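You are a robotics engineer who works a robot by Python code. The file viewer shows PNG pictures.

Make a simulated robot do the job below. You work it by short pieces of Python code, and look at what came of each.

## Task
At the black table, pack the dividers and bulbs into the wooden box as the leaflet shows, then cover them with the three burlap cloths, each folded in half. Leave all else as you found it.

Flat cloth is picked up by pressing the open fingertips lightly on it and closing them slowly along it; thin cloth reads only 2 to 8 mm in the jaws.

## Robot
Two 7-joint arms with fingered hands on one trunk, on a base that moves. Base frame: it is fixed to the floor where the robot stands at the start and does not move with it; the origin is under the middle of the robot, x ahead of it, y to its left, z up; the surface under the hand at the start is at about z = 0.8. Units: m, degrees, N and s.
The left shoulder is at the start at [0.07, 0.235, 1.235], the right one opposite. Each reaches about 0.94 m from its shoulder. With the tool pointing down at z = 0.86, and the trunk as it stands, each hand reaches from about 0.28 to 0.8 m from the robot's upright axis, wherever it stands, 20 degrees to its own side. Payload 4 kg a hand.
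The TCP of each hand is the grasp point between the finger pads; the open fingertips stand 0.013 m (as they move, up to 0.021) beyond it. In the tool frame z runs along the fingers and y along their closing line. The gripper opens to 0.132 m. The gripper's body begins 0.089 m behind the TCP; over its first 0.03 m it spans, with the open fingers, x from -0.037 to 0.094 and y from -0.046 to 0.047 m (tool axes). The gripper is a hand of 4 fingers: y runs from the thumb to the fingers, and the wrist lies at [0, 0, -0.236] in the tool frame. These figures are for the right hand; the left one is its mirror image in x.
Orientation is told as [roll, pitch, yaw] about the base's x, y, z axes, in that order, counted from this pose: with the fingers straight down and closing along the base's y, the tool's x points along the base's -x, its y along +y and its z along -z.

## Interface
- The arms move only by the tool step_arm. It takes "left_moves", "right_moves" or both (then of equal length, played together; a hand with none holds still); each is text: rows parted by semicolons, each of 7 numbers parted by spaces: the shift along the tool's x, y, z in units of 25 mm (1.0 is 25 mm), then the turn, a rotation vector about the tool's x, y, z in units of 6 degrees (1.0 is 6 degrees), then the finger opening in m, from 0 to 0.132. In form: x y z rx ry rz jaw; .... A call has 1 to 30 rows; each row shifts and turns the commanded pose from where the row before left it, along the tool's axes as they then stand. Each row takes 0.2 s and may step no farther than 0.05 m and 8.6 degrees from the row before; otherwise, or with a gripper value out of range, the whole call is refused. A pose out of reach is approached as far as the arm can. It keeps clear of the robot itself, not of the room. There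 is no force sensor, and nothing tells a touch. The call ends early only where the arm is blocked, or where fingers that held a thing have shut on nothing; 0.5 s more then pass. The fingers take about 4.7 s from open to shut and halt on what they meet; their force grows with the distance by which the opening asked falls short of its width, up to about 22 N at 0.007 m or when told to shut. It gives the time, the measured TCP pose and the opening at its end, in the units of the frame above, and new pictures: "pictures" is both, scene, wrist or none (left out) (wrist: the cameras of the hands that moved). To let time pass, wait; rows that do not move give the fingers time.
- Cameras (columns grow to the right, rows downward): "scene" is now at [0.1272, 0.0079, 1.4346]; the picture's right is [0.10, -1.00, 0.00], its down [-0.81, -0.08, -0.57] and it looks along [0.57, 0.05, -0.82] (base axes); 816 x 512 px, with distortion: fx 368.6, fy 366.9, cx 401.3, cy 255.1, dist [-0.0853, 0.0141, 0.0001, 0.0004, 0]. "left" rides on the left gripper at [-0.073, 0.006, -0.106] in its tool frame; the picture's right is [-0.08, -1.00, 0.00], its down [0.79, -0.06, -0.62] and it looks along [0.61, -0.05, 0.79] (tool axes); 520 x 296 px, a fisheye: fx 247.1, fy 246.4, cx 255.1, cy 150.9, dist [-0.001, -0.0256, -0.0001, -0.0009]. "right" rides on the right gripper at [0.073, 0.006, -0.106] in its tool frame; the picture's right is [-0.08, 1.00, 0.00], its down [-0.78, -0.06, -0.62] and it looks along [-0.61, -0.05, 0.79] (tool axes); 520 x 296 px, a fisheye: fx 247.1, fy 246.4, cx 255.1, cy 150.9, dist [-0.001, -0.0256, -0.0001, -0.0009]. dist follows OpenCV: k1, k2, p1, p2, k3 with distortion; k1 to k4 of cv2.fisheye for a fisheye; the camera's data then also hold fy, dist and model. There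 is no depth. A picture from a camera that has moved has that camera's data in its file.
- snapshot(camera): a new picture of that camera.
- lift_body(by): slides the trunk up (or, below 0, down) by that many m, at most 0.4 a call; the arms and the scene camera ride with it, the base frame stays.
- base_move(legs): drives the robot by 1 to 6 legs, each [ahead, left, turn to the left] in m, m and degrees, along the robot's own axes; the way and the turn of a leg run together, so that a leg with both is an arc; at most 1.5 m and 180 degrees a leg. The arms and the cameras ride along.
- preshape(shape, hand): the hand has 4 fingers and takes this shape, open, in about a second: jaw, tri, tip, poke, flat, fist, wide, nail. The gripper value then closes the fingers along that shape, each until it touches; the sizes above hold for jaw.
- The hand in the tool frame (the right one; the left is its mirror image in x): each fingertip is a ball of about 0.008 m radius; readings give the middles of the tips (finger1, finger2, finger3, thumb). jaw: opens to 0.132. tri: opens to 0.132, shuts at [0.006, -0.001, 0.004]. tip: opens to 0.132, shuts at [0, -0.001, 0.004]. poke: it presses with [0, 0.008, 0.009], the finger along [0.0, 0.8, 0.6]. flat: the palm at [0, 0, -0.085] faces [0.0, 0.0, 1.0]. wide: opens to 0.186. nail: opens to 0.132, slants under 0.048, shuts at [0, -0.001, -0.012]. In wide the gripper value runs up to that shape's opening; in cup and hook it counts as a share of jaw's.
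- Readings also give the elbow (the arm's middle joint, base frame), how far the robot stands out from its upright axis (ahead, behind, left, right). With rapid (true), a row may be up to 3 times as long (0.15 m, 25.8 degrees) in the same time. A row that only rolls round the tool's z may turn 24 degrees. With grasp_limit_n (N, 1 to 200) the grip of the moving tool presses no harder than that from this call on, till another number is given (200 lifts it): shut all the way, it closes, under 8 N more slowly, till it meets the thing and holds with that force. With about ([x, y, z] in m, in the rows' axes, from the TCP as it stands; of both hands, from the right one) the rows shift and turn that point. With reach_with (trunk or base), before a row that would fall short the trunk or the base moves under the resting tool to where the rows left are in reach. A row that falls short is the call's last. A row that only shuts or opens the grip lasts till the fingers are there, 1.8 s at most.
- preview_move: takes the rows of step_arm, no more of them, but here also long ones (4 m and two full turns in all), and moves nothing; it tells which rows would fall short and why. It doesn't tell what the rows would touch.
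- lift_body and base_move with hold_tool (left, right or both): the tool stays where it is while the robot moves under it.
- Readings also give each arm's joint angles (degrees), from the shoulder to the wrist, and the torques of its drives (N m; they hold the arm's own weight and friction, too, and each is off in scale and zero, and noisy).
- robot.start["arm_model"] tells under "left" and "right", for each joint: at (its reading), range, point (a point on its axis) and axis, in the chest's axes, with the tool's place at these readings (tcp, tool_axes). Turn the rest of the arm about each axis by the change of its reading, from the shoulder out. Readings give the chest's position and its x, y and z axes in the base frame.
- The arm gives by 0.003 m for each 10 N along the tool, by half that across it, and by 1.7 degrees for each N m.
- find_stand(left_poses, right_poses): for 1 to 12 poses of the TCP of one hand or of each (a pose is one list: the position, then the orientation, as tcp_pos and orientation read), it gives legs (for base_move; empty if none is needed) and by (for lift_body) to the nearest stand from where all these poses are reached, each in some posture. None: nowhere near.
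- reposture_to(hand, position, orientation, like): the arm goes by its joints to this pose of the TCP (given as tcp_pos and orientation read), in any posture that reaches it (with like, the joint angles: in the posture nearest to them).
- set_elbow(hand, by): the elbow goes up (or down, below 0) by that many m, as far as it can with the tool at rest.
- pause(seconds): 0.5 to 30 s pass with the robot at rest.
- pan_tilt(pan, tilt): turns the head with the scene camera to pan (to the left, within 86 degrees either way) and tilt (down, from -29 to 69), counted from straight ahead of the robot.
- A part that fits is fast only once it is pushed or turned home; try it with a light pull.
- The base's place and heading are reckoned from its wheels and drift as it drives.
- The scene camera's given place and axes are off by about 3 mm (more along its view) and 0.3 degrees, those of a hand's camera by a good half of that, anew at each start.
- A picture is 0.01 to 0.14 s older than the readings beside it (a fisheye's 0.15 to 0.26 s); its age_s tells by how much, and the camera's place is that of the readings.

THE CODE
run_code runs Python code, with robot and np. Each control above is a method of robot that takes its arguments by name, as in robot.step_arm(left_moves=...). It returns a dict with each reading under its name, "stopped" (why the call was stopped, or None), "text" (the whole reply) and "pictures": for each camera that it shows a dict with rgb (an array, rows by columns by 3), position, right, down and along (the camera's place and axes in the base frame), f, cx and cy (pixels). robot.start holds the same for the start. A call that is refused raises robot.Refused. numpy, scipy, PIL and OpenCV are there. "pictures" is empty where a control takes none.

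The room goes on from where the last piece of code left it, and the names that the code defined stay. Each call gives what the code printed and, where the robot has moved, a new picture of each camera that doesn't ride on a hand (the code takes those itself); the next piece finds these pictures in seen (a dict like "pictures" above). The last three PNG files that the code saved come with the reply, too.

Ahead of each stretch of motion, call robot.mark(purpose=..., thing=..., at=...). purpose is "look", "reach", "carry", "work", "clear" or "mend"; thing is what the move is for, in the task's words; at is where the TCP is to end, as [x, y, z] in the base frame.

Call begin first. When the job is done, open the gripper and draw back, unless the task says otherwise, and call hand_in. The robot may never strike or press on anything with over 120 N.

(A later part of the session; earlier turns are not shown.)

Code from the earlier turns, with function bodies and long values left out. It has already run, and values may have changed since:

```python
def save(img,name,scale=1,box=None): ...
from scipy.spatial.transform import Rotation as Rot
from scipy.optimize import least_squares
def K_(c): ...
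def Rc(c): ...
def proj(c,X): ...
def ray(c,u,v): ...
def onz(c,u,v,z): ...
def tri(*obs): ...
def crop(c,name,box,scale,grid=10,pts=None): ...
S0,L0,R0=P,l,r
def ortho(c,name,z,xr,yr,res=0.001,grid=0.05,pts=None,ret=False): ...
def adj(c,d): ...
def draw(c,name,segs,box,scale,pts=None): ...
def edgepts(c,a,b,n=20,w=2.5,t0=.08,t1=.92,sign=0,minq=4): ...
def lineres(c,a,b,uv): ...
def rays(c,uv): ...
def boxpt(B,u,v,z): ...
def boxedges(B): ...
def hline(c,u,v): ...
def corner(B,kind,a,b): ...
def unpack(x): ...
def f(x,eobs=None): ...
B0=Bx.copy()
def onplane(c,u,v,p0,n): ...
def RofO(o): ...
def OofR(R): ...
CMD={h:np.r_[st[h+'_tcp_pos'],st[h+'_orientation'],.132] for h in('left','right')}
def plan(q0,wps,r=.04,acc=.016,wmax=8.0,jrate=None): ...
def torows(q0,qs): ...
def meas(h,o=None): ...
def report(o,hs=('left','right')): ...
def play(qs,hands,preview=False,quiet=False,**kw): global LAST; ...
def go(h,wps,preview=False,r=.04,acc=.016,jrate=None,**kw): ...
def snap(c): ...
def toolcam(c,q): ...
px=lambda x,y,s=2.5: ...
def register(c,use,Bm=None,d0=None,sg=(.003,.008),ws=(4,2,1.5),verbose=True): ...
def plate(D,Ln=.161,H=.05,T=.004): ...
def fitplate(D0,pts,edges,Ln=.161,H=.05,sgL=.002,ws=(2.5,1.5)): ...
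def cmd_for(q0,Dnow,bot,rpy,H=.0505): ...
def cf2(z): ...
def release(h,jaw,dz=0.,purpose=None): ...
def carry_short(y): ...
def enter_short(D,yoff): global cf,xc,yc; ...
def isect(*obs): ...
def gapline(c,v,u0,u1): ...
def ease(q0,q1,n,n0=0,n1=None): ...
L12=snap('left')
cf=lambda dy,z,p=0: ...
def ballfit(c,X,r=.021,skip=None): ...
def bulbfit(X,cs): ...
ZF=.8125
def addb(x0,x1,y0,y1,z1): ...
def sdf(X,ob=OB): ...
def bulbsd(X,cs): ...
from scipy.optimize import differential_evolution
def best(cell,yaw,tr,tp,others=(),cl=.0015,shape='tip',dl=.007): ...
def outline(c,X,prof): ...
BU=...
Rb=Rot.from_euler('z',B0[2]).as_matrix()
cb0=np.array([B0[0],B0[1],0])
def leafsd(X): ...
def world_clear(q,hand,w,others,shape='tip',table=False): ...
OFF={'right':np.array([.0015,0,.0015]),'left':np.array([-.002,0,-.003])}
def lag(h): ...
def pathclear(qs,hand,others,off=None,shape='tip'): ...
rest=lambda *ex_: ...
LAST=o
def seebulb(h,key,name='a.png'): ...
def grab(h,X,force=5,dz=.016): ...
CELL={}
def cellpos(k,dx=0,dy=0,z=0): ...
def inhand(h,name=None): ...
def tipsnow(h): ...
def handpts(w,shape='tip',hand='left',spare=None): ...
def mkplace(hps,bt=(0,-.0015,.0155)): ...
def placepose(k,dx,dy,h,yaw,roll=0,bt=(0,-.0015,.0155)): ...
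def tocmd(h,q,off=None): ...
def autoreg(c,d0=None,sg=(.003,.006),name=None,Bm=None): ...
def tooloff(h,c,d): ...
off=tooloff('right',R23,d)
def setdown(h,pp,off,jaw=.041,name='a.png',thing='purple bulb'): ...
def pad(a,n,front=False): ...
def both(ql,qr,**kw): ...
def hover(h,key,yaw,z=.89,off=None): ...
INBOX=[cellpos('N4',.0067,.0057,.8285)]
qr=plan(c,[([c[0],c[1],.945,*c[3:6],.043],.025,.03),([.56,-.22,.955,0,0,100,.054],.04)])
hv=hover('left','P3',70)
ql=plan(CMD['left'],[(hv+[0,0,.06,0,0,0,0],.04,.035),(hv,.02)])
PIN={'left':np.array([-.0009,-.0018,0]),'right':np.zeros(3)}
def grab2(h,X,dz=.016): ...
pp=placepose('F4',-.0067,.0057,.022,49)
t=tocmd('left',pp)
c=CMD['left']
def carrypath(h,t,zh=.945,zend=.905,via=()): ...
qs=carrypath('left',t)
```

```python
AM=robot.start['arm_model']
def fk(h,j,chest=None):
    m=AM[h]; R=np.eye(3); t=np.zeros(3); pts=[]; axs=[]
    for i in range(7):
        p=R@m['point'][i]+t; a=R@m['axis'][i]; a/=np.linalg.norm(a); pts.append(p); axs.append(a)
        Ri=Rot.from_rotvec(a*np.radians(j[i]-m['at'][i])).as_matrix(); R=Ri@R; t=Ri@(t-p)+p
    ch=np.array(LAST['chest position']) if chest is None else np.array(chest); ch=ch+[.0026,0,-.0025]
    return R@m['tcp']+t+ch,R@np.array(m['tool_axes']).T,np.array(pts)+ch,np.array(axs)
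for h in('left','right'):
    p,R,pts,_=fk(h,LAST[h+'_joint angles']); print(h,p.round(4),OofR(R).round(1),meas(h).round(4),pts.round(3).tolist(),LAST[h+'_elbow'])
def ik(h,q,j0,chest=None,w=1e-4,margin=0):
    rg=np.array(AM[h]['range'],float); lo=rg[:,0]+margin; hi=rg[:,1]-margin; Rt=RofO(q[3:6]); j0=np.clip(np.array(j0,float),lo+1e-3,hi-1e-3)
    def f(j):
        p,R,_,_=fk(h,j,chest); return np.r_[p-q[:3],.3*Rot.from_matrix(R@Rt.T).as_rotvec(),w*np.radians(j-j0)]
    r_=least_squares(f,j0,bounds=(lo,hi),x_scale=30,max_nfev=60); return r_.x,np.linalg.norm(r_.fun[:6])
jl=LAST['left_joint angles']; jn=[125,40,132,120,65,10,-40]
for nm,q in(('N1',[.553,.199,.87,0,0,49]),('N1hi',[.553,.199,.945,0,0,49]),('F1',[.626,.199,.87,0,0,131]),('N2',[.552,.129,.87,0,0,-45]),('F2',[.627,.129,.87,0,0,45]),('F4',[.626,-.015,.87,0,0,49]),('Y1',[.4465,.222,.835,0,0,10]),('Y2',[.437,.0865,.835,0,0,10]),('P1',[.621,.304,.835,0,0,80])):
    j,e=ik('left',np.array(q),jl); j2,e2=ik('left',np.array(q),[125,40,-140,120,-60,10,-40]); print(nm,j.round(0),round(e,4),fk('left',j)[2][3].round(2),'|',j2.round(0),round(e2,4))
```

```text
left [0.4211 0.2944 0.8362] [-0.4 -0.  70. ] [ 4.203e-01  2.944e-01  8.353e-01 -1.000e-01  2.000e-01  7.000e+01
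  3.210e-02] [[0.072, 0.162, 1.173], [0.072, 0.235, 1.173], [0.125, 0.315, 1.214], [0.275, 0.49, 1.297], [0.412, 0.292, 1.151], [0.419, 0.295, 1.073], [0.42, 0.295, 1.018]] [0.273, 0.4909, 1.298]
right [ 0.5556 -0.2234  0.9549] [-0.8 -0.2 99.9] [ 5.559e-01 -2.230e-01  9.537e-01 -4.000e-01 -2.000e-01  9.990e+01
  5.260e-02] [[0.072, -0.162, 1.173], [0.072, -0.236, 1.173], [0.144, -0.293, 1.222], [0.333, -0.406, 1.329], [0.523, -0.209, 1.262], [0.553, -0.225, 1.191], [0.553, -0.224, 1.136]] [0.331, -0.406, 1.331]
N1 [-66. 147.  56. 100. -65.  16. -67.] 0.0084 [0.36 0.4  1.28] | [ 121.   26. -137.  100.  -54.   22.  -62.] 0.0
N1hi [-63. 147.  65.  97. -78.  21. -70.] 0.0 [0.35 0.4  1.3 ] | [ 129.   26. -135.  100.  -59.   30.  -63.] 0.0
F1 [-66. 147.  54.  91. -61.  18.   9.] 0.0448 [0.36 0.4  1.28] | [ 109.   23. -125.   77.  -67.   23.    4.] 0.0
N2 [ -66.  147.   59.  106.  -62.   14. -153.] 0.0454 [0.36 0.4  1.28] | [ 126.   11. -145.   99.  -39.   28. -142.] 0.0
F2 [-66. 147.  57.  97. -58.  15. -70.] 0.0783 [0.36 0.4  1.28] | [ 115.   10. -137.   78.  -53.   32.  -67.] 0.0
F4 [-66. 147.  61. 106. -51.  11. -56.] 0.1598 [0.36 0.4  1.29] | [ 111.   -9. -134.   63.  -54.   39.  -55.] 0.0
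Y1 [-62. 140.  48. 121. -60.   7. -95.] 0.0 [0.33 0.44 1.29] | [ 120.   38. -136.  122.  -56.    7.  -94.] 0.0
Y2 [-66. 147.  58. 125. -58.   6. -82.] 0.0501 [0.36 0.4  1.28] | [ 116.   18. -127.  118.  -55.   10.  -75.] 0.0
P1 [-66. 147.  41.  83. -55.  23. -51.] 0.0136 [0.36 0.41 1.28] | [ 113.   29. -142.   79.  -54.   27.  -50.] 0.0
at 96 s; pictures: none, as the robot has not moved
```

```python
def simrep(qa,qb,ja0,jb0,show=False):
    ja,ea=ik('left',np.array(qa,float),ja0); jb,eb=ik('left',np.array(qb,float),jb0)
    T=[];tilt=[];el=[]
    for s in np.linspace(0,1,21):
        p,R,pts,_=fk('left',ja+(jb-ja)*s); T.append(p); tilt.append(np.degrees(np.arccos(-R[2,2]))); el.append(pts[3])
    T=np.array(T);el=np.array(el); a,b=T[0],T[-1]; u=(b-a)/max(np.linalg.norm(b-a),1e-6); s_=np.clip((T-a)@u,0,np.linalg.norm(b-a)); dev=np.linalg.norm(T-a-s_[:,None]*u,axis=1).max()
    print(qa[:3],qb[:3],'err',round(ea+eb,4),ja.round(0),jb.round(0),'dev %.2f tilt %.0f'%(dev,max(tilt)),'min',T.min(0).round(2),'max',T.max(0).round(2),'elbow',el.min(0).round(2),el.max(0).round(2))
    if show: print(np.c_[T,tilt].round(2))
    return ja,jb
def twin(j): return np.array([j[0]+180,180-j[1],j[2]-180,*j[3:]])
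for qa,qb in(([.42,.295,1.0,0,0,70],[.42,.295,1.0,0,0,70]),([.42,.295,1.0,0,0,70],[.55,.15,1.0,0,0,55]),([.38,.42,1.0,0,0,70],[.45,.3,1.0,0,0,60]),([.36,.48,.98,0,0,70],[.45,.3,1.0,0,0,60]),([.36,.48,.98,0,0,70],[.38,.45,.98,0,0,70]),([.33,.53,.95,0,0,70],[.45,.3,.98,0,0,60])):
    ja,_=ik('left',np.array(qa),jl); simrep(qa,qb,ja,twin(ja))
```

```text
[0.42, 0.295, 1.0] [0.42, 0.295, 1.0] err 0.0 [-31. 128.  43. 127. -73.  29. -45.] [ 149.   52. -137.  127.  -73.   29.  -45.] dev 0.10 tilt 34 min [0.39 0.21 0.96] max [0.42 0.39 1.01] elbow [0.07 0.49 1.17] [0.23 0.58 1.36]
[0.42, 0.295, 1.0] [0.55, 0.15, 1.0] err 0.0 [-31. 128.  43. 127. -73.  29. -45.] [ 134.   20. -133.   98.  -60.   37.  -53.] dev 0.12 tilt 52 min [0.42 0.06 0.96] max [0.55 0.38 1.01] elbow [0.09 0.33 1.11] [0.36 0.58 1.39]
[0.38, 0.42, 1.0] [0.45, 0.3, 1.0] err 0.0 [ -4. 119.  12. 125. -78.  27. -68.] [ 149.   46. -142.  121.  -68.   30.  -58.] dev 0.11 tilt 35 min [0.37 0.21 0.94] max [0.45 0.43 1.  ] elbow [0.06 0.47 1.16] [0.25 0.58 1.38]
[0.36, 0.48, 0.98] [0.45, 0.3, 1.0] err 0.0 [  7. 122.  -9. 122. -72.  26. -78.] [ 150.   46. -143.  121.  -67.   30.  -58.] dev 0.11 tilt 36 min [0.35 0.22 0.91] max [0.45 0.48 1.  ] elbow [0.05 0.47 1.17] [0.25 0.58 1.38]
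[0.36, 0.48, 0.98] [0.38, 0.45, 0.98] err 0.0501 [  7. 122.  -9. 122. -72.  26. -78.] [ 152.   67. -147.  118.  -84.   19.  -69.] dev 0.10 tilt 25 min [0.34 0.35 0.89] max [0.42 0.49 0.98] elbow [0.03 0.53 1.17] [0.17 0.58 1.35]
[0.33, 0.53, 0.95] [0.45, 0.3, 0.98] err 0.0 [ 11. 128. -28. 121. -58.  25. -85.] [ 149.   45. -147.  122.  -63.   28.  -57.] dev 0.12 tilt 38 min [0.32 0.21 0.87] max [0.45 0.53 0.98] elbow [0.02 0.47 1.17] [0.25 0.58 1.38]
at 96 s; pictures: none, as the robot has not moved
```

```python
robot.mark(purpose='carry',thing='purple bulb',at=pp[:3].round(3).tolist())
c=CMD['left']
o=go('left',[([c[0],c[1],c[2]+.012,*c[3:]],.009,.004),([c[0],c[1],.92,*c[3:]],.03,.03),([.425,.305,1.01,0,0,68,0],.035)],acc=.011)
ja=np.array(o['left_joint angles']); qb=[.445,.285,1.005,0,0,62]
ja,jb=simrep(meas('left')[:6].tolist(),qb,ja,twin(ja))
if not o['stopped'] and o['left_opening']>.028:
    o=robot.reposture_to(hand='left',position=qb[:3],orientation=qb[3:],like=jb.round(1).tolist()); LAST=o
    CMD['left']=np.r_[qb,0.]; report(o); print(o['left_fingertips'])
    L26,X,X0=inhand('left','a.png')
```

```text
9 rows
t 98.0 stopped None chest [0.004, 0.0005, 1.1735]
left meas [0.4239, 0.3043, 1.011, -0.2, -0.2, 67.9, 0.0319] 
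   cmd [0.425, 0.305, 1.01, 0.0, 0.0, 68.0, 0.0] 
   elbow [0.1969, 0.4881, 1.3781] joints [-25.9, 130.3, 37.8, 125.8, -70.9, 30.6, -48.9] tq [10.39, 9.46, 5.67, -5.12, -0.03, 0.04, -0.1]
[0.4239, 0.3043, 1.011] [0.445, 0.285, 1.005] err 0.0 [-26. 131.  38. 125. -71.  31. -49.] [ 150.   45. -141.  122.  -68.   31.  -53.] dev 0.11 tilt 40 min [0.4  0.18 0.96] max [0.44 0.39 1.02] elbow [0.06 0.47 1.16] [0.25 0.58 1.38]
Traceback (most recent call last):
  File "code59", line 8, in <module>
    o=robot.reposture_to(hand='left',position=qb[:3],orientation=qb[3:],like=jb.round(1).tolist()); LAST=o
Refused: it found no way there; nothing moved
at 98 s; pictures: scene
```

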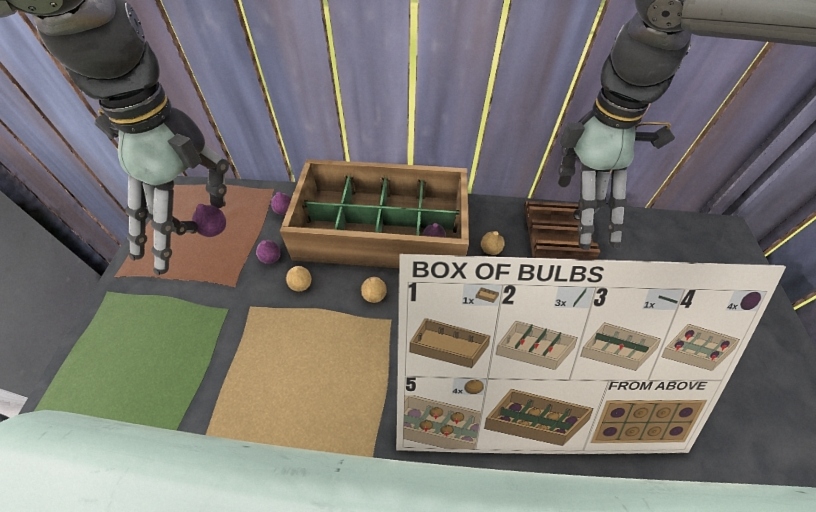

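```python
ja=np.array(LAST['left_joint angles'])
def pathstats(ja,jb):
    T=[];tilt=[];low=[]
    P,Rr,I=handpts(.033,spare=1)
    cl=1
    for s in np.linspace(0,1,17):
        p,R,pts,_=fk('left',ja+(jb-ja)*s); T.append(p); tilt.append(np.degrees(np.arccos(-R[2,2])))
        X=p+P@R.T; cl=min(cl,(np.minimum(sdf((X-cb0)@Rb),leafsd(X))-Rr).min())
    T=np.array(T); a,b=T[0],T[-1]; u=(b-a)/max(np.linalg.norm(b-a),1e-6); s_=np.clip((T-a)@u,0,np.linalg.norm(b-a)); dev=np.linalg.norm(T-a-s_[:,None]*u,axis=1).max()
    return round(min(a[2],b[2])-T[:,2].min(),3),round(dev,3),round(max(tilt)),round(cl,3)
res=[]
for qb in([.425,.305,1.0],[.425,.305,.97],[.45,.28,.97],[.45,.33,.98],[.48,.25,.97],[.40,.35,.98],[.42,.35,.96]):
    for dj in(-45,-25,0):
        j0=twin(ja)+[dj,0,-dj*.6,0,0,0,0]; jb,e=ik('left',np.array(qb+[0,0,62.]),j0,margin=3)
        print(qb,jb.round(0),round(e,4),pathstats(ja,jb))
```

```text
[0.425, 0.305, 1.0] [ 142.   56. -128.  124.  -81.   27.  -57.] 0.0 (np.float64(0.04), np.float64(0.107), 32, np.float64(0.087))
[0.425, 0.305, 1.0] [ 145.   55. -132.  125.  -79.   27.  -56.] 0.0 (np.float64(0.039), np.float64(0.105), 33, np.float64(0.087))
[0.425, 0.305, 1.0] [ 153.   49. -144.  125.  -69.   30.  -55.] 0.0 (np.float64(0.038), np.float64(0.112), 38, np.float64(0.088))
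[0.425, 0.305, 0.97] [ 136.   58. -125.  125.  -81.   22.  -56.] 0.0 (np.float64(0.028), np.float64(0.111), 29, np.float64(0.072))
[0.425, 0.305, 0.97] [ 139.   56. -129.  126.  -78.   22.  -56.] 0.0 (np.float64(0.028), np.float64(0.109), 31, np.float64(0.072))
[0.425, 0.305, 0.97] [ 149.   50. -144.  126.  -67.   25.  -54.] 0.0 (np.float64(0.029), np.float64(0.107), 36, np.float64(0.071))
[0.45, 0.28, 0.97] [ 130.   53. -120.  121.  -81.   21.  -54.] 0.0 (np.float64(0.03), np.float64(0.107), 31, np.float64(0.059))
[0.45, 0.28, 0.97] [ 136.   50. -128.  121.  -75.   23.  -54.] 0.0 (np.float64(0.029), np.float64(0.102), 34, np.float64(0.059))
[0.45, 0.28, 0.97] [ 144.   45. -140.  122.  -66.   26.  -52.] 0.0 (np.float64(0.03), np.float64(0.106), 39, np.float64(0.059))
[0.45, 0.33, 0.98] [ 138.   57. -129.  118.  -81.   23.  -63.] 0.0 (np.float64(0.04), np.float64(0.107), 30, np.float64(0.058))
[0.45, 0.33, 0.98] [ 141.   55. -134.  119.  -78.   24.  -63.] 0.0 (np.float64(0.041), np.float64(0.104), 32, np.float64(0.058))
[0.45, 0.33, 0.98] [ 147.   51. -143.  119.  -71.   26.  -62.] 0.0 (np.float64(0.042), np.float64(0.102), 35, np.float64(0.057))
[0.48, 0.25, 0.97] [ 125.   46. -116.  114.  -81.   22.  -54.] 0.0 (np.float64(0.032), np.float64(0.104), 34, np.float64(0.045))
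[0.48, 0.25, 0.97] [ 132.   44. -126.  115.  -73.   24.  -52.] 0.0 (np.float64(0.03), np.float64(0.097), 37, np.float64(0.047))
[0.48, 0.25, 0.97] [ 137.   41. -134.  116.  -67.   27.  -51.] 0.0 (np.float64(0.03), np.float64(0.097), 40, np.float64(0.046))
[0.4, 0.35, 0.98] [ 152.   62. -141.  128.  -80.   24.  -62.] 0.0 (np.float64(0.035), np.float64(0.074), 29, np.float64(0.087))
[0.4, 0.35, 0.98] [ 153.   61. -143.  128.  -79.   24.  -62.] 0.0 (np.float64(0.035), np.float64(0.078), 30, np.float64(0.086))
[0.4, 0.35, 0.98] [ 153.   61. -143.  128.  -79.   24.  -62.] 0.0 (np.float64(0.035), np.float64(0.078), 30, np.float64(0.086))
[0.42, 0.35, 0.96] [ 144.   62. -137.  124.  -80.   20.  -64.] 0.0 (np.float64(0.031), np.float64(0.09), 28, np.float64(0.068))
[0.42, 0.35, 0.96] [ 142.   62. -134.  124.  -81.   20.  -64.] 0.0 (np.float64(0.031), np.float64(0.092), 27, np.float64(0.07))
[0.42, 0.35, 0.96] [ 149.   59. -144.  125.  -75.   22.  -63.] 0.0 (np.float64(0.032), np.float64(0.087), 31, np.float64(0.064))
at 98 s; pictures: none, as the robot has not moved
```

```python
done=False
for qb,dj in(([.425,.305,.97],-30),([.45,.28,.97],-30),([.42,.35,.96],-25),([.425,.305,.95],-30)):
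    qb=qb+[0,0,62.]; jb,e=ik('left',np.array(qb),twin(ja)+[dj,0,-dj*.6,0,0,0,0],margin=6)
    print(qb,jb.round(0),pathstats(ja,jb))
    try:
        o=robot.reposture_to(hand='left',position=qb[:3],orientation=qb[3:],like=jb.round(1).tolist()); done=True; break
    except robot.Refused as e_: print('refused',e_)
if done:
    LAST=o; CMD['left']=np.r_[qb,0.]; report(o); print(o['left_fingertips']); L26,X,X0=inhand('left','a.png')
```

```text
[0.425, 0.305, 0.97, 0, 0, 62.0] [ 141.   55. -133.  126.  -76.   23.  -55.] (np.float64(0.028), np.float64(0.107), 32, np.float64(0.071))
refused it found no way there; nothing moved
[0.45, 0.28, 0.97, 0, 0, 62.0] [ 134.   51. -125.  121.  -77.   23.  -54.] (np.float64(0.029), np.float64(0.104), 33, np.float64(0.059))
refused it found no way there; nothing moved
[0.42, 0.35, 0.96, 0, 0, 62.0] [ 147.   60. -141.  124.  -77.   21.  -63.] (np.float64(0.032), np.float64(0.087), 30, np.float64(0.065))
refused it found no way there; nothing moved
[0.425, 0.305, 0.95, 0, 0, 62.0] [ 138.   56. -132.  126.  -75.   20.  -55.] (np.float64(0.023), np.float64(0.109), 31, np.float64(0.061))
refused it found no way there; nothing moved
at 98 s; pictures: scene
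```

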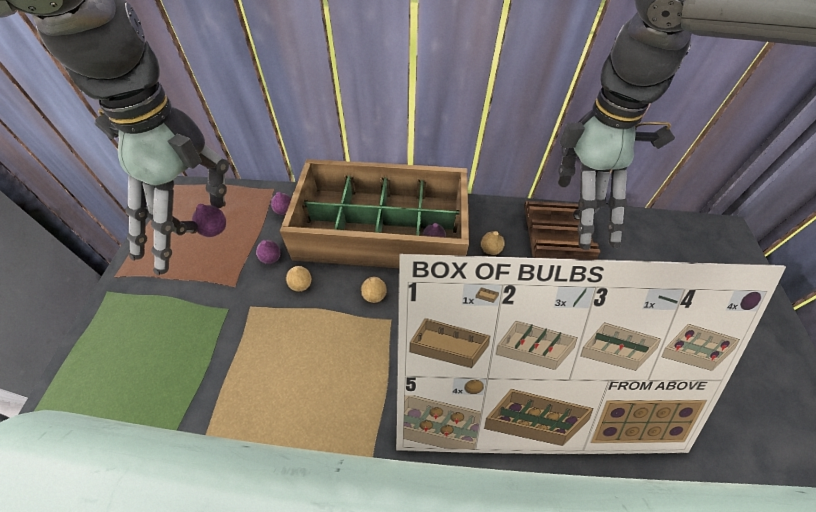

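```python
crop(L0,'a.png',(0,150,300,296),4); crop(L12,'b.png',(0,150,300,296),4); save(snap('left')['rgb'],'c.png',2)
rng=np.random.default_rng(0); rg=np.array(AM['left']['range'],float); sols=[]
for i in range(60):
    j,e=ik('left',np.array([.6,.1,.97,0,0,50.]),rng.uniform(rg[:,0],rg[:,1]),w=1e-5)
    if e<1e-3: sols.append(j.round(0).tolist()+fk('left',j)[2][3].round(2).tolist())
for s in sorted(sols): print(s)
```

```text
[112.0, 16.0, -109.0, 76.0, -84.0, 24.0, -71.0, 0.39, 0.3, 1.29]
[112.0, 16.0, -108.0, 76.0, -84.0, 24.0, -72.0, 0.39, 0.3, 1.29]
[112.0, 16.0, -108.0, 76.0, -84.0, 24.0, -71.0, 0.39, 0.3, 1.29]
[112.0, 16.0, -108.0, 76.0, -84.0, 24.0, -71.0, 0.39, 0.3, 1.29]
[113.0, 15.0, -110.0, 77.0, -83.0, 25.0, -71.0, 0.39, 0.3, 1.3]
[113.0, 15.0, -110.0, 77.0, -82.0, 25.0, -71.0, 0.39, 0.3, 1.3]
[113.0, 15.0, -109.0, 77.0, -83.0, 25.0, -71.0, 0.39, 0.3, 1.3]
[113.0, 15.0, -109.0, 77.0, -83.0, 25.0, -71.0, 0.39, 0.3, 1.3]
[116.0, 15.0, -115.0, 78.0, -78.0, 28.0, -69.0, 0.39, 0.29, 1.31]
[120.0, 13.0, -122.0, 80.0, -71.0, 33.0, -66.0, 0.38, 0.29, 1.33]
[122.0, 12.0, -125.0, 81.0, -67.0, 35.0, -64.0, 0.37, 0.28, 1.34]
[125.0, 11.0, -131.0, 83.0, -61.0, 38.0, -61.0, 0.37, 0.27, 1.35]
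at 98 s; pictures: a.png, b.png, c.png
```

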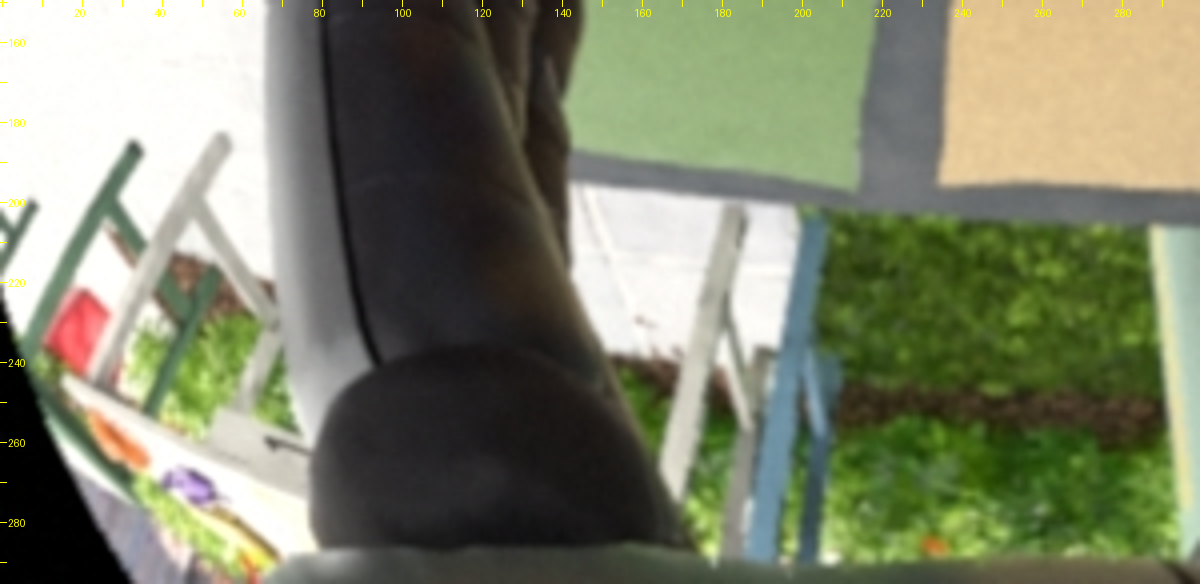

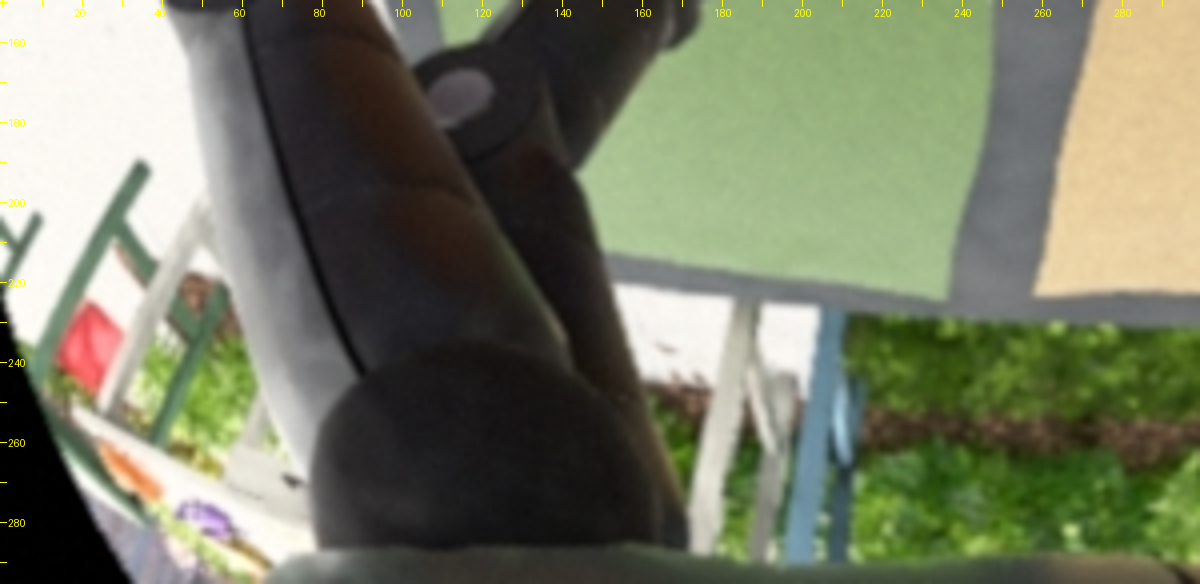

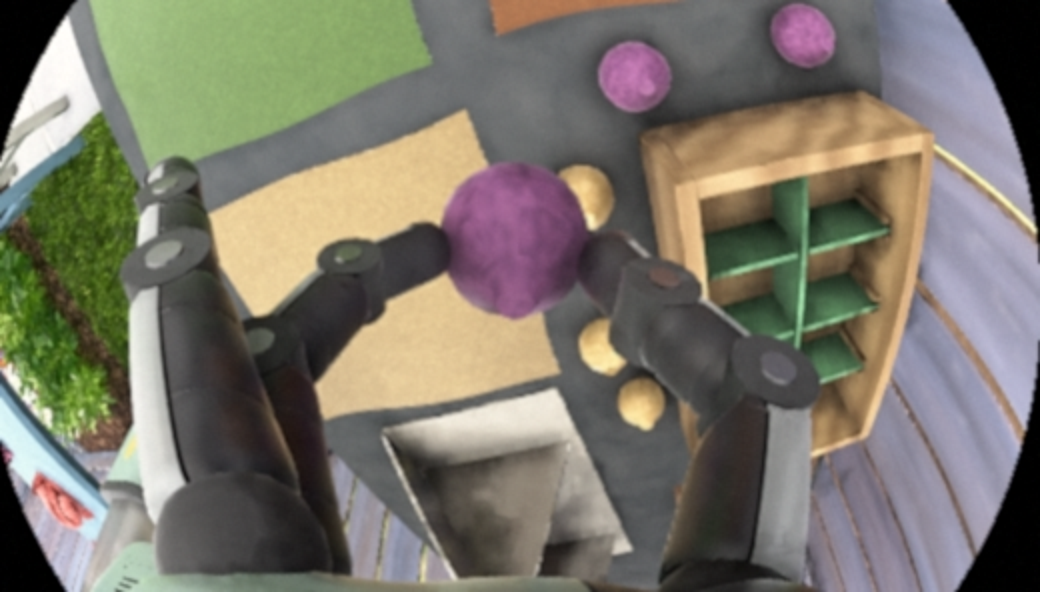

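```python
print(onz(L0,183,201,0),onz(L0,55,184,0),onz(L0,33,186,0),onz(L0,203,203,0))
pp=placepose('N1',.0067,-.0057,.022,49)
ch=np.array(LAST['chest position'])
for dz in(0,-.02,-.04):
    for ro,pi in((0,0),(-5,0),(0,-5),(-4,-6)):
        q=pp.copy(); q[3]=ro;q[4]=pi; q[:3]-=OFF['left']
        j,e=ik('left',q,ja,chest=ch+[0,0,dz],w=1e-5); print(dz,ro,pi,j.round(0),round(e,4))
t=tocmd('left',pp)
go('left',[([t[0],t[1],.95,*t[3:]],.04),(t,.01)],preview=True)
```

```text
[-0.87566892  0.71674071  0.        ] [-0.88014006  2.03316169  0.        ] [-0.9899124   2.49428066  0.        ] [-0.88023184  0.56272916  0.        ]
0 0 0 [-66. 147.  56. 100. -65.  16. -67.] 0.0087
0 -5 0 [-66. 145.  55. 102. -62.  13. -66.] 0.0
0 0 -5 [-66. 147.  57. 103. -67.  11. -64.] 0.013
0 -4 -6 [-66. 147.  57. 104. -65.   8. -62.] 0.0003
-0.02 0 0 [-66. 147.  59.  98. -70.  17. -68.] 0.0043
-0.02 -5 0 [-66. 143.  60. 102. -66.  14. -67.] 0.0
-0.02 0 -5 [-66. 147.  60. 102. -71.  12. -65.] 0.0085
-0.02 -4 -6 [-66. 146.  60. 104. -69.   8. -63.] 0.0
-0.04 0 0 [-66. 147.  63.  97. -74.  18. -69.] 0.0009
-0.04 -5 0 [-64. 143.  61. 102. -68.  16. -67.] 0.0
-0.04 0 -5 [-66. 147.  64. 101. -75.  13. -65.] 0.0049
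-0.04 -4 -6 [-66. 145.  64. 104. -73.   9. -64.] 0.0
13 rows; left hand would fall short: row 10, 12 (row 10: joint 1, 2 at its end (1 is at the shoulder); short by 0.01 m and 0.0 degrees; another posture of the arm reaches the last pose; with reach_with the robot looks for a place from which the rows are in reach)
left fingertips at the last pose, as now bent (base frame): [[0.501, 0.276, 0.872], [0.537, 0.215, 0.864], [0.471, 0.241, 0.872], [0.574, 0.182, 0.865]]
at 98 s; pictures: scene
```

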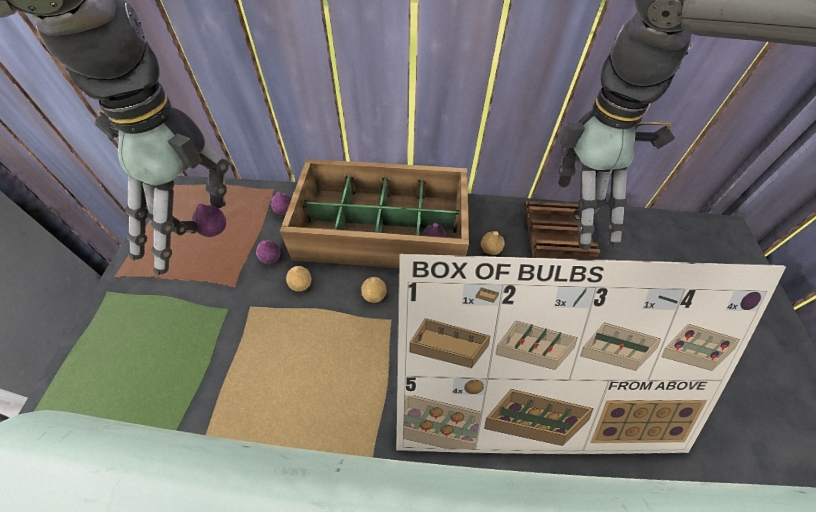

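```python
place_clear=mkplace([handpts(.033,spare=1),handpts(.040,spare=1),handpts(.040,spare=0)])
def best2(cell,yaw,ro,pi,cl=.0015,others=()):
    cx_,cy_=cell
    f=lambda v:v[2]+20*max(0,cl-place_clear([v[0],v[1],v[2],ro,pi,v[3]],others))
    v=differential_evolution(f,[(cx_-.017,cx_+.017),(cy_-.013,cy_+.013),(0,.04),yaw],popsize=12,maxiter=50,tol=1e-3,seed=1,polish=False).x
    return np.r_[(v[:2]-cell).round(4),v[2].round(4),v[3].round(0)].tolist()
def placepose(k,dx,dy,h,yaw,roll=0,pitch=0,bt=(0,-.0015,.0155)):
    cb=cellpos(k,dx,dy,ZF+.016+h); o_=[roll,pitch,yaw+np.degrees(B0[2])]
    return np.r_[cb-RofO(o_)@bt,o_,0.]
for ro,pi in((-5,0),(-4,4),(0,10),(-6,0),(-3,6)):
    b=best2(CELL['N1'],(20,80),ro,pi); q=placepose('N1',*b,ro,pi); q[:3]-=OFF['left']; j,e=ik('left',q,ja,w=1e-5); print(ro,pi,b,j.round(0),round(e,4))
```

```text
-5 0 [0.0099, -0.0084, 0.0248, 49.0] [-66. 145.  56. 102. -62.  14. -66.] 0.0
-4 4 [0.0082, -0.0091, 0.0242, 50.0] [-66. 145.  55.  99. -61.  19. -67.] 0.0
0 10 [0.0041, -0.0092, 0.0227, 52.0] [-66. 147.  52.  93. -61.  28. -68.] 0.0036
-6 0 [0.0105, -0.0091, 0.0252, 49.0] [-66. 144.  56. 102. -61.  13. -66.] 0.0
-3 6 [0.0071, -0.0093, 0.0236, 51.0] [-66. 146.  54.  97. -61.  22. -67.] 0.0
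at 98 s; pictures: none, as the robot has not moved
```

```python
pp=placepose('N1',.0095,-.0087,.025,49,-5,1.5); t=tocmd('left',pp)
qs=plan(CMD['left'],[([t[0]-.01,t[1]+.008,.955,*t[3:]],.035,.04),([t[0],t[1],.905,*t[3:]],.015)],acc=.011)
print(pathclear(qs,'left',rest('P3')+INBOX))
pv=play(np.vstack([qs,np.linspace(qs[-1],t,5)]),['left'],preview=True)
if 'every row is in reach' in pv['text']:
    robot.mark(purpose='carry',thing='purple bulb',at=pp[:3].round(3).tolist())
    o=play(qs,['left']); L27,X,X0=inhand('left'); ca,d=autoreg(L27,[-.002,0,-.003,0,0,0],name='a.png'); off=tooloff('left',L27,d); print(off.round(4),o['left_fingertips'])
```

```text
(15, 9, 10)
15 rows; every row is in reach
left fingertips at the last pose, as now bent (base frame): [[0.503, 0.274, 0.866], [0.539, 0.212, 0.865], [0.473, 0.239, 0.867], [0.577, 0.18, 0.87]]
10 rows
t 100.4 stopped None chest [0.0048, -0.0, 1.1739]
left meas [0.5566, 0.1969, 0.9057, -4.9, 1.3, 49.4, 0.0319] 
   cmd [0.5576, 0.1983, 0.905, -5.0, 1.5, 49.2119, 0.0] 
   elbow [0.338, 0.407, 1.316] joints [-58.4, 146.4, 51.2, 102.6, -59.5, 19.9, -63.9] tq [17.86, 3.8, 6.77, -3.55, 0.22, -0.01, -0.18]
bulb in tool: by size [ 0.0018 -0.0007  0.0166] on x=0 [ 0.     -0.0006  0.0137]
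reg [-0.0033 -0.0018 -0.0037  0.0099 -0.0058 -0.0007] [('iF', 60, 0.1), ('iL', 33, 0.1), ('iN', 57, -0.1), ('iR', 24, -0.3), ('oF', 60, -0.1), ('oL', 18, -0.2), ('oN', 45, 0.3), ('oR', 24, 0.2)]
[-0.0027 -0.0007 -0.0045] [[-0.0235, 0.0906, -0.003], [-0.0006, 0.023, 0.0053], [0.0235, 0.0905, -0.0034], [-0.0001, -0.0258, 0.0042]]
at 100 s; pictures: scene, a.png
```

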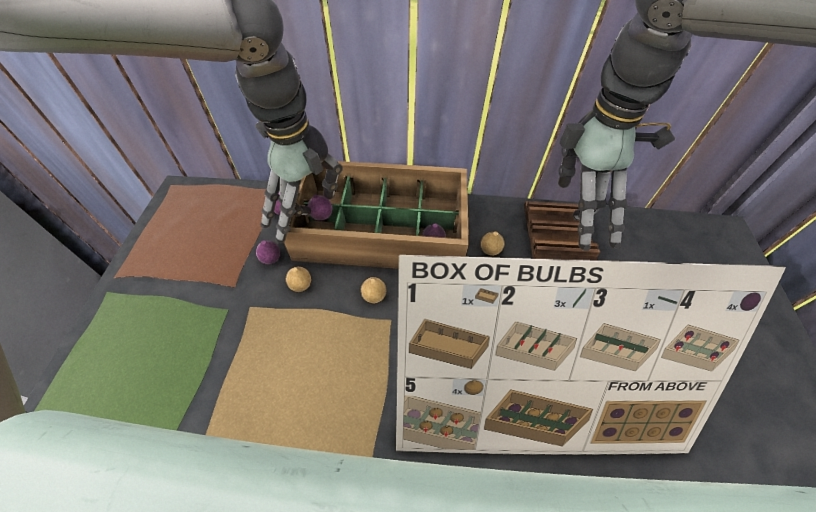

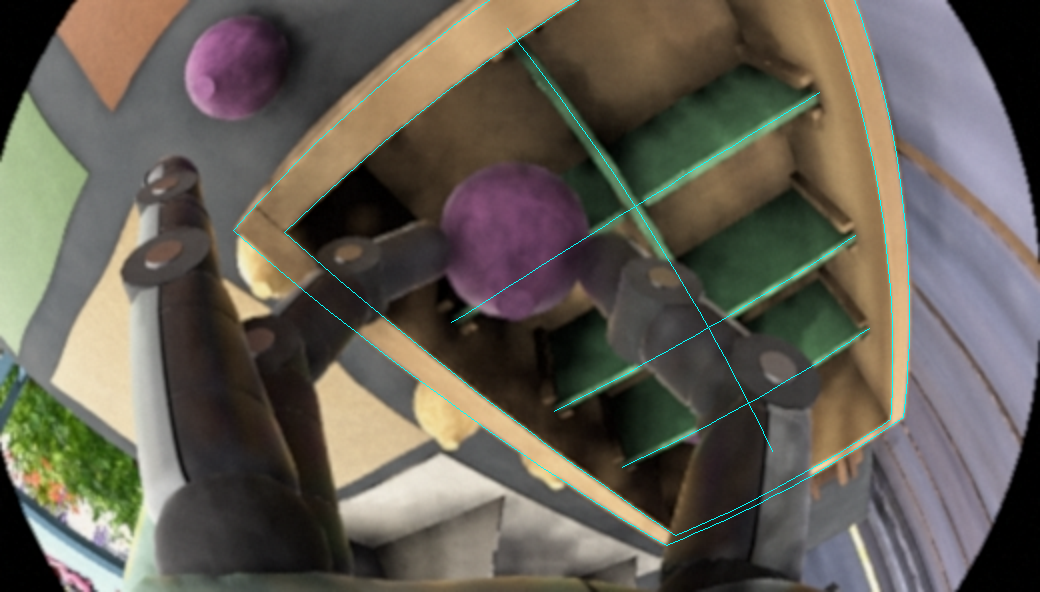

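```python
off=off+RofO(CMD['left'][3:6])@PIN['left']*.7
o=setdown('left',pp,off)
```

```text
5 rows
t 101.7 stopped None chest [0.0049, -0.0, 1.1739]
left meas [0.556, 0.1986, 0.873, -4.9, 1.3, 49.4, 0.0319] 
   cmd [0.5569, 0.2001, 0.8726, -5.0, 1.5, 49.2119, 0.0] 
   elbow [0.346, 0.4061, 1.3011] joints [-61.5, 146.7, 49.5, 102.3, -56.6, 17.0, -63.8] tq [19.14, 3.82, 7.05, -3.19, 0.17, -0.05, -0.09]
1 rows
t 103.1 stopped None chest [0.0047, -0.0, 1.1739]
left meas [0.5561, 0.1988, 0.8736, -4.9, 1.3, 49.4, 0.0402] 
   cmd [0.5569, 0.2001, 0.8726, -5.0, 1.5, 49.2119, 0.041] 
   elbow [0.346, 0.4061, 1.3011] joints [-61.5, 146.7, 49.5, 102.4, -56.6, 17.0, -63.8] tq [18.93, 4.33, 6.88, -3.21, 0.11, 0.14, -0.15]
[[-0.0236, 0.0952, -0.0051], [0.0, 0.0282, 0.0047], [0.0224, 0.0951, -0.0052], [0.0005, -0.0292, 0.0043]]
at 103 s; pictures: scene, a.png
```

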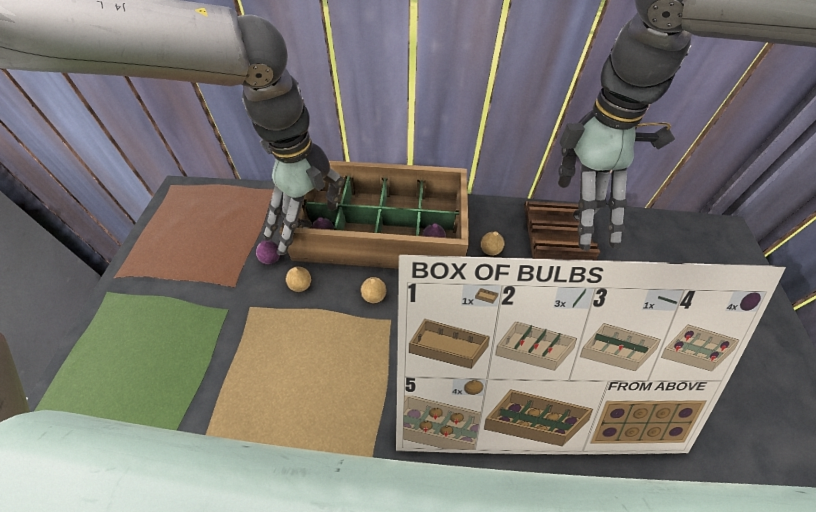

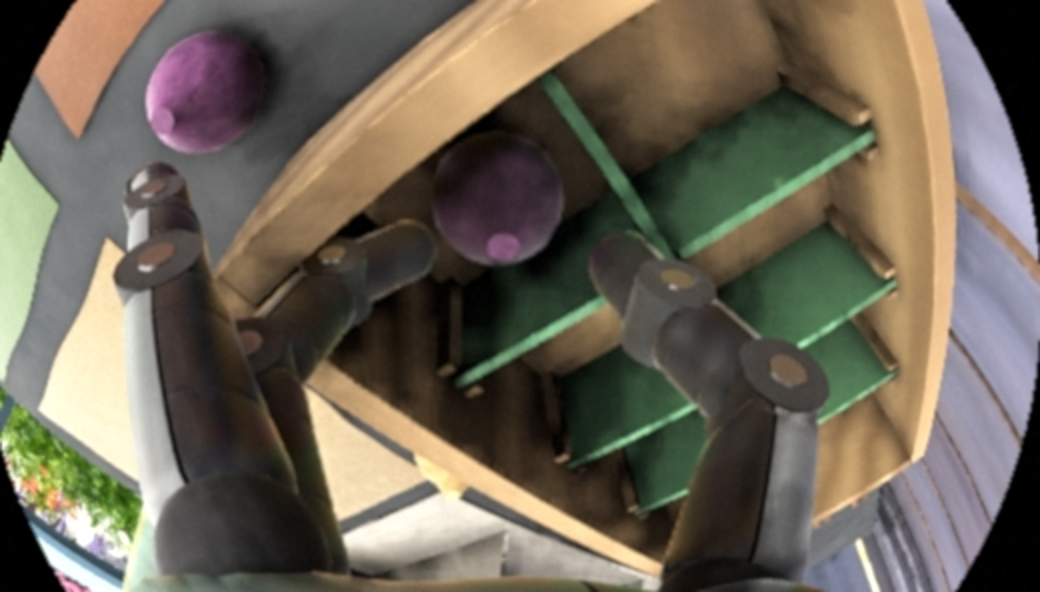

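```python
del BU['P3']; INBOX.append(cellpos('N1',.0095,-.0087,.8285))
robot.mark(purpose='reach',thing='purple bulb',at=[.499,.295,.834])
c=CMD['left']
qs=plan(c,[([c[0]-.001,c[1]+.001,.935,*c[3:6],.043],.025,.025),([.43,.36,1.0,0,0,70,.054],.04)])
print(pathclear(qs,'left',rest()+INBOX,off=off+lag('left')))
o=play(qs,['left']); ja=np.array(o['left_joint angles'])
done=False
for qb,dj in(([.47,.32,.965],-30),([.44,.35,.97],-30),([.43,.36,.96],-20)):
    qb=qb+[0,0,73.]; jb,e=ik('left',np.array(qb),twin(ja)+[dj,0,-dj*.6,0,0,0,0],margin=6)
    ps=pathstats(ja,jb); print(qb,jb.round(0),ps)
    if ps[3]<.03: continue
    try:
        o=robot.reposture_to(hand='left',position=qb[:3],orientation=qb[3:],like=jb.round(1).tolist()); done=True; break
    except robot.Refused as e_: print('refused',e_)
if done: LAST=o; CMD['left']=np.r_[qb,.054]; report(o)
```

```text
(2, 0, 10)
10 rows
t 105.6 stopped None chest [0.0038, 0.0007, 1.174]
left meas [0.4287, 0.3589, 1.0002, -0.2, -0.1, 70.2, 0.0534] 
   cmd [0.43, 0.36, 1.0, 0.0, 0.0, 70.0, 0.054] 
   elbow [0.176, 0.503, 1.371] joints [-21.3, 127.2, 27.5, 122.1, -71.0, 28.9, -56.8] tq [10.48, 11.59, 7.06, -4.65, -0.08, 0.05, -0.13]
[0.47, 0.32, 0.965, 0, 0, 73.0] [ 136.   53. -131.  115.  -77.   22.  -52.] (np.float64(0.048), np.float64(0.085), 32, np.float64(0.032))
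t 111.9 stopped None chest [0.0041, 0.0004, 1.1742]
left meas [0.4702, 0.3201, 0.9647, -0.2, 0.1, 73.2, 0.0534] 
   cmd [0.47, 0.32, 0.965, 0.0, 0.0, 73.0, 0.054] 
   elbow [0.246, 0.503, 1.3131] joints [133.1, 54.3, -127.2, 115.6, -79.1, 20.9, -51.5] tq [14.2, -4.22, 7.14, -3.46, -0.1, 0.18, -0.19]
right meas [0.5559, -0.2229, 0.9537, -0.4, -0.2, 99.9, 0.0526] 
   cmd [0.56, -0.22, 0.955, 0.0, 0.0, 100.0, 0.054] 
   elbow [0.331, -0.4059, 1.331] joints [124.3, 33.5, -125.2, 98.5, -70.7, 25.3, -39.2] tq [19.73, -3.86, 8.7, -3.79, 0.08, -0.03, -0.16]
at 112 s; pictures: scene
```

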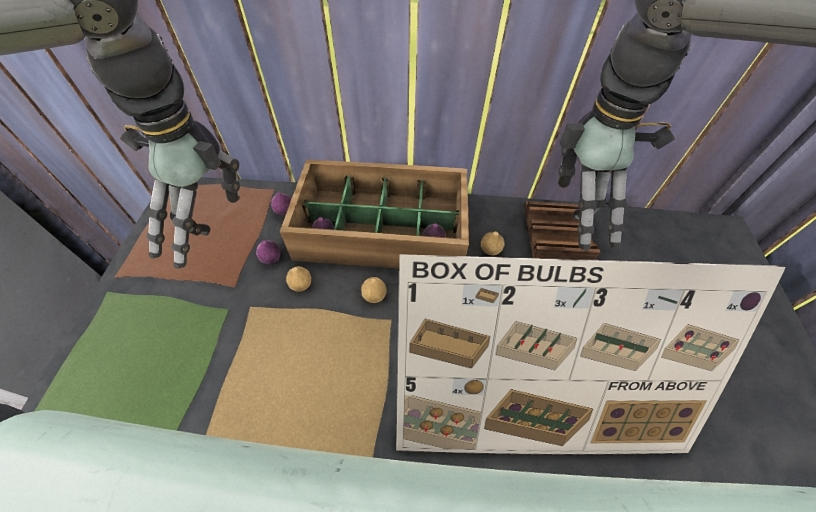

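```python
print({ya:int(1000*min(world_clear([*BU['P2'][:2],z,0,0,ya],'left',.056,rest('P2')) for z in(.834,.85,.87,.89))) for ya in range(60,120,10)})
hv=hover('left','P2',85,off=np.array([-.001,0,-.003])); qs=plan(CMD['left'],[(hv+[0,0,.035,0,0,-3,0],.03,.03),(hv,.02)])
print(pathclear(qs,'left',rest('P2')))
o=play(qs,['left']); Xz,Xr,L28=seebulb('left','P2')
```

```text
{60: 1, 70: 10, 80: 20, 90: 31, 100: 30, 110: 18}
(29, 5, 6)
6 rows
t 113.5 stopped None chest [0.0045, 0.0005, 1.1737]
left meas [0.4993, 0.2949, 0.8904, -0.2, -0.1, 84.8, 0.0534] 
   cmd [0.4996, 0.2947, 0.89, 0.0, 0.0, 85.0, 0.054] 
   elbow [0.292, 0.4792, 1.288] joints [121.6, 48.5, -127.9, 110.7, -70.3, 14.0, -37.3] tq [15.84, -1.72, 7.43, -1.67, -0.01, 0.08, -0.13]
P2 told frame: on plane [0.4999 0.2931 0.8205] by size [0.4999 0.2929 0.82  ] prior [0.5008 0.2948 0.8205]
at 114 s; pictures: scene, a.png
```

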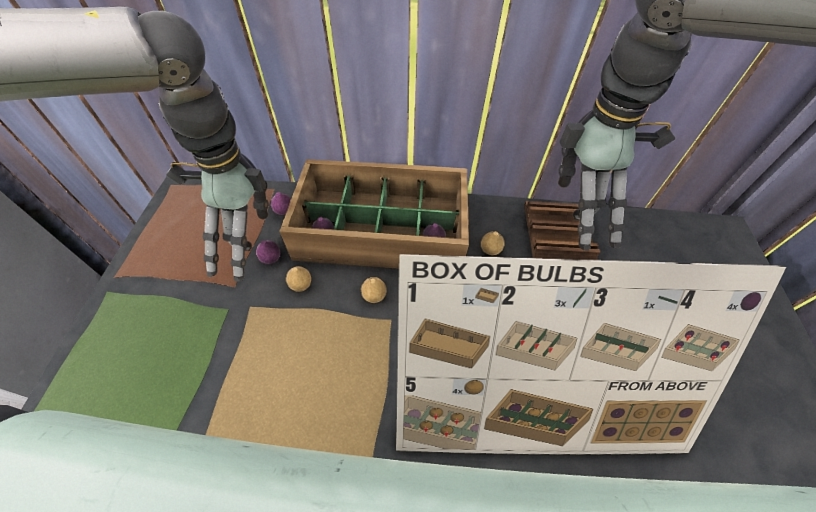

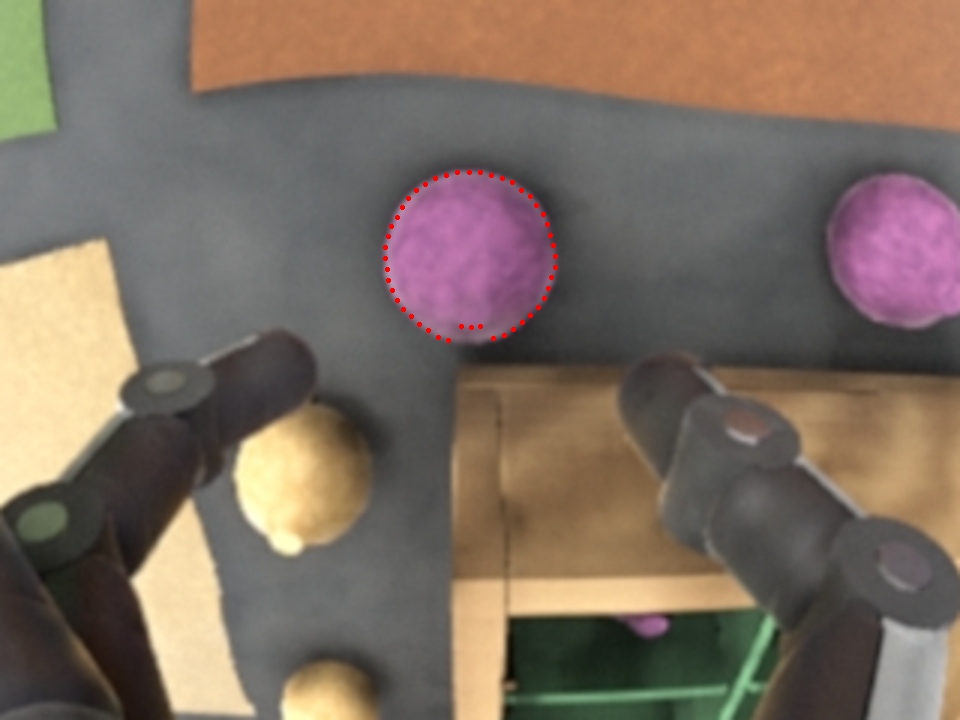

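```python
o=grab2('left',[.4999,.2933,.8213],dz=.014)
L29,X,X0=inhand('left')
pp=placepose('F4',-.0067,.0057,.022,49); t=tocmd('left',pp)
qs=carrypath('left',t); print(pathclear(qs,'left',rest('P2')+INBOX))
pv=play(np.vstack([qs,t]),['left'],preview=True)
def armclear(h,qs,j0):
    j=np.array(j0,float); m=1
    for q in qs[::3].tolist()+[qs[-1].tolist()]:
        j,e=ik(h,np.array(q),j); pts=fk(h,j)[2]; X=np.vstack([np.linspace(pts[1],pts[3],8),np.linspace(pts[3],pts[4],8),np.linspace(pts[4],pts[6],4)]); m=min(m,(leafsd(X)-.06).min())
    return round(m,3),j.round(0)
print(armclear('left',np.vstack([qs,t]),LAST['left_joint angles']))
if 'every row is in reach' in pv['text'] and .028<o['left_opening']<.04:
    robot.mark(purpose='carry',thing='purple bulb',at=pp[:3].round(3).tolist())
    o=play(qs,['left']); L30,X,X0=inhand('left'); ca,d=autoreg(L30,[-.002,0,-.003,0,0,0],name='a.png'); off=tooloff('left',L30,d); print(off.round(4),o['left_fingertips'])
```

```text
1 rows
t 116.6 stopped None chest [0.0044, 0.0004, 1.1747]
left meas [0.4984, 0.2921, 0.8349, -0.2, 0.1, 84.8, 0.0334] 
   cmd [0.4983, 0.2924, 0.8349, 0.0, 0.0, 85.0, 0.0] 
   elbow [0.3058, 0.4799, 1.2519] joints [112.3, 48.8, -125.8, 109.2, -67.5, 7.5, -37.9] tq [16.81, -1.05, 7.6, -1.14, 0.03, 0.11, -0.16]
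[[-0.0232, 0.0936, -0.0046], [-0.0001, 0.0239, 0.0057], [0.0232, 0.0942, -0.0048], [0.0002, -0.0262, 0.0031]]
bulb in tool: by size [-0.0012  0.      0.0129] on x=0 [ 0.     -0.0001  0.0149]
(16, 16, 17)
18 rows; every row is in reach
left fingertips at the last pose, as now bent (base frame): [[0.57, 0.066, 0.874], [0.608, 0.003, 0.864], [0.54, 0.031, 0.874], [0.646, -0.03, 0.866]]
(np.float64(0.155), array([ 104.,   -6., -121.,   57.,  -69.,   30.,  -66.]))
17 rows
t 121.0 stopped None chest [0.0052, -0.0015, 1.1752]
left meas [0.6258, -0.0127, 0.9053, 0.1, 0.1, 49.4, 0.0334] 
   cmd [0.6258, -0.0126, 0.905, 0.0, 0.0, 49.2119, 0.0] 
   elbow [0.3971, 0.174, 1.2801] joints [110.7, -6.0, -125.2, 60.5, -66.5, 35.8, -63.1] tq [22.49, 4.77, 5.17, -4.27, 0.07, 0.01, -0.11]
bulb in tool: by size [ 0.0018 -0.0007  0.0177] on x=0 [ 0.     -0.0006  0.0147]
reg [ 0.0003  0.0006 -0.002   0.0042 -0.002   0.0063] [('iF', 9, 0.3), ('iN', 15, -0.0), ('iR', 48, -0.0), ('oF', 18, -0.1), ('oN', 14, 0.0), ('oR', 44, -0.0)]
[ 0.0008  0.0008 -0.0023] [[-0.0236, 0.0822, 0.0011], [-0.0001, 0.0239, 0.0057], [0.0232, 0.0828, 0.001], [0.0002, -0.0262, 0.0031]]
at 121 s; pictures: scene, a.png
```

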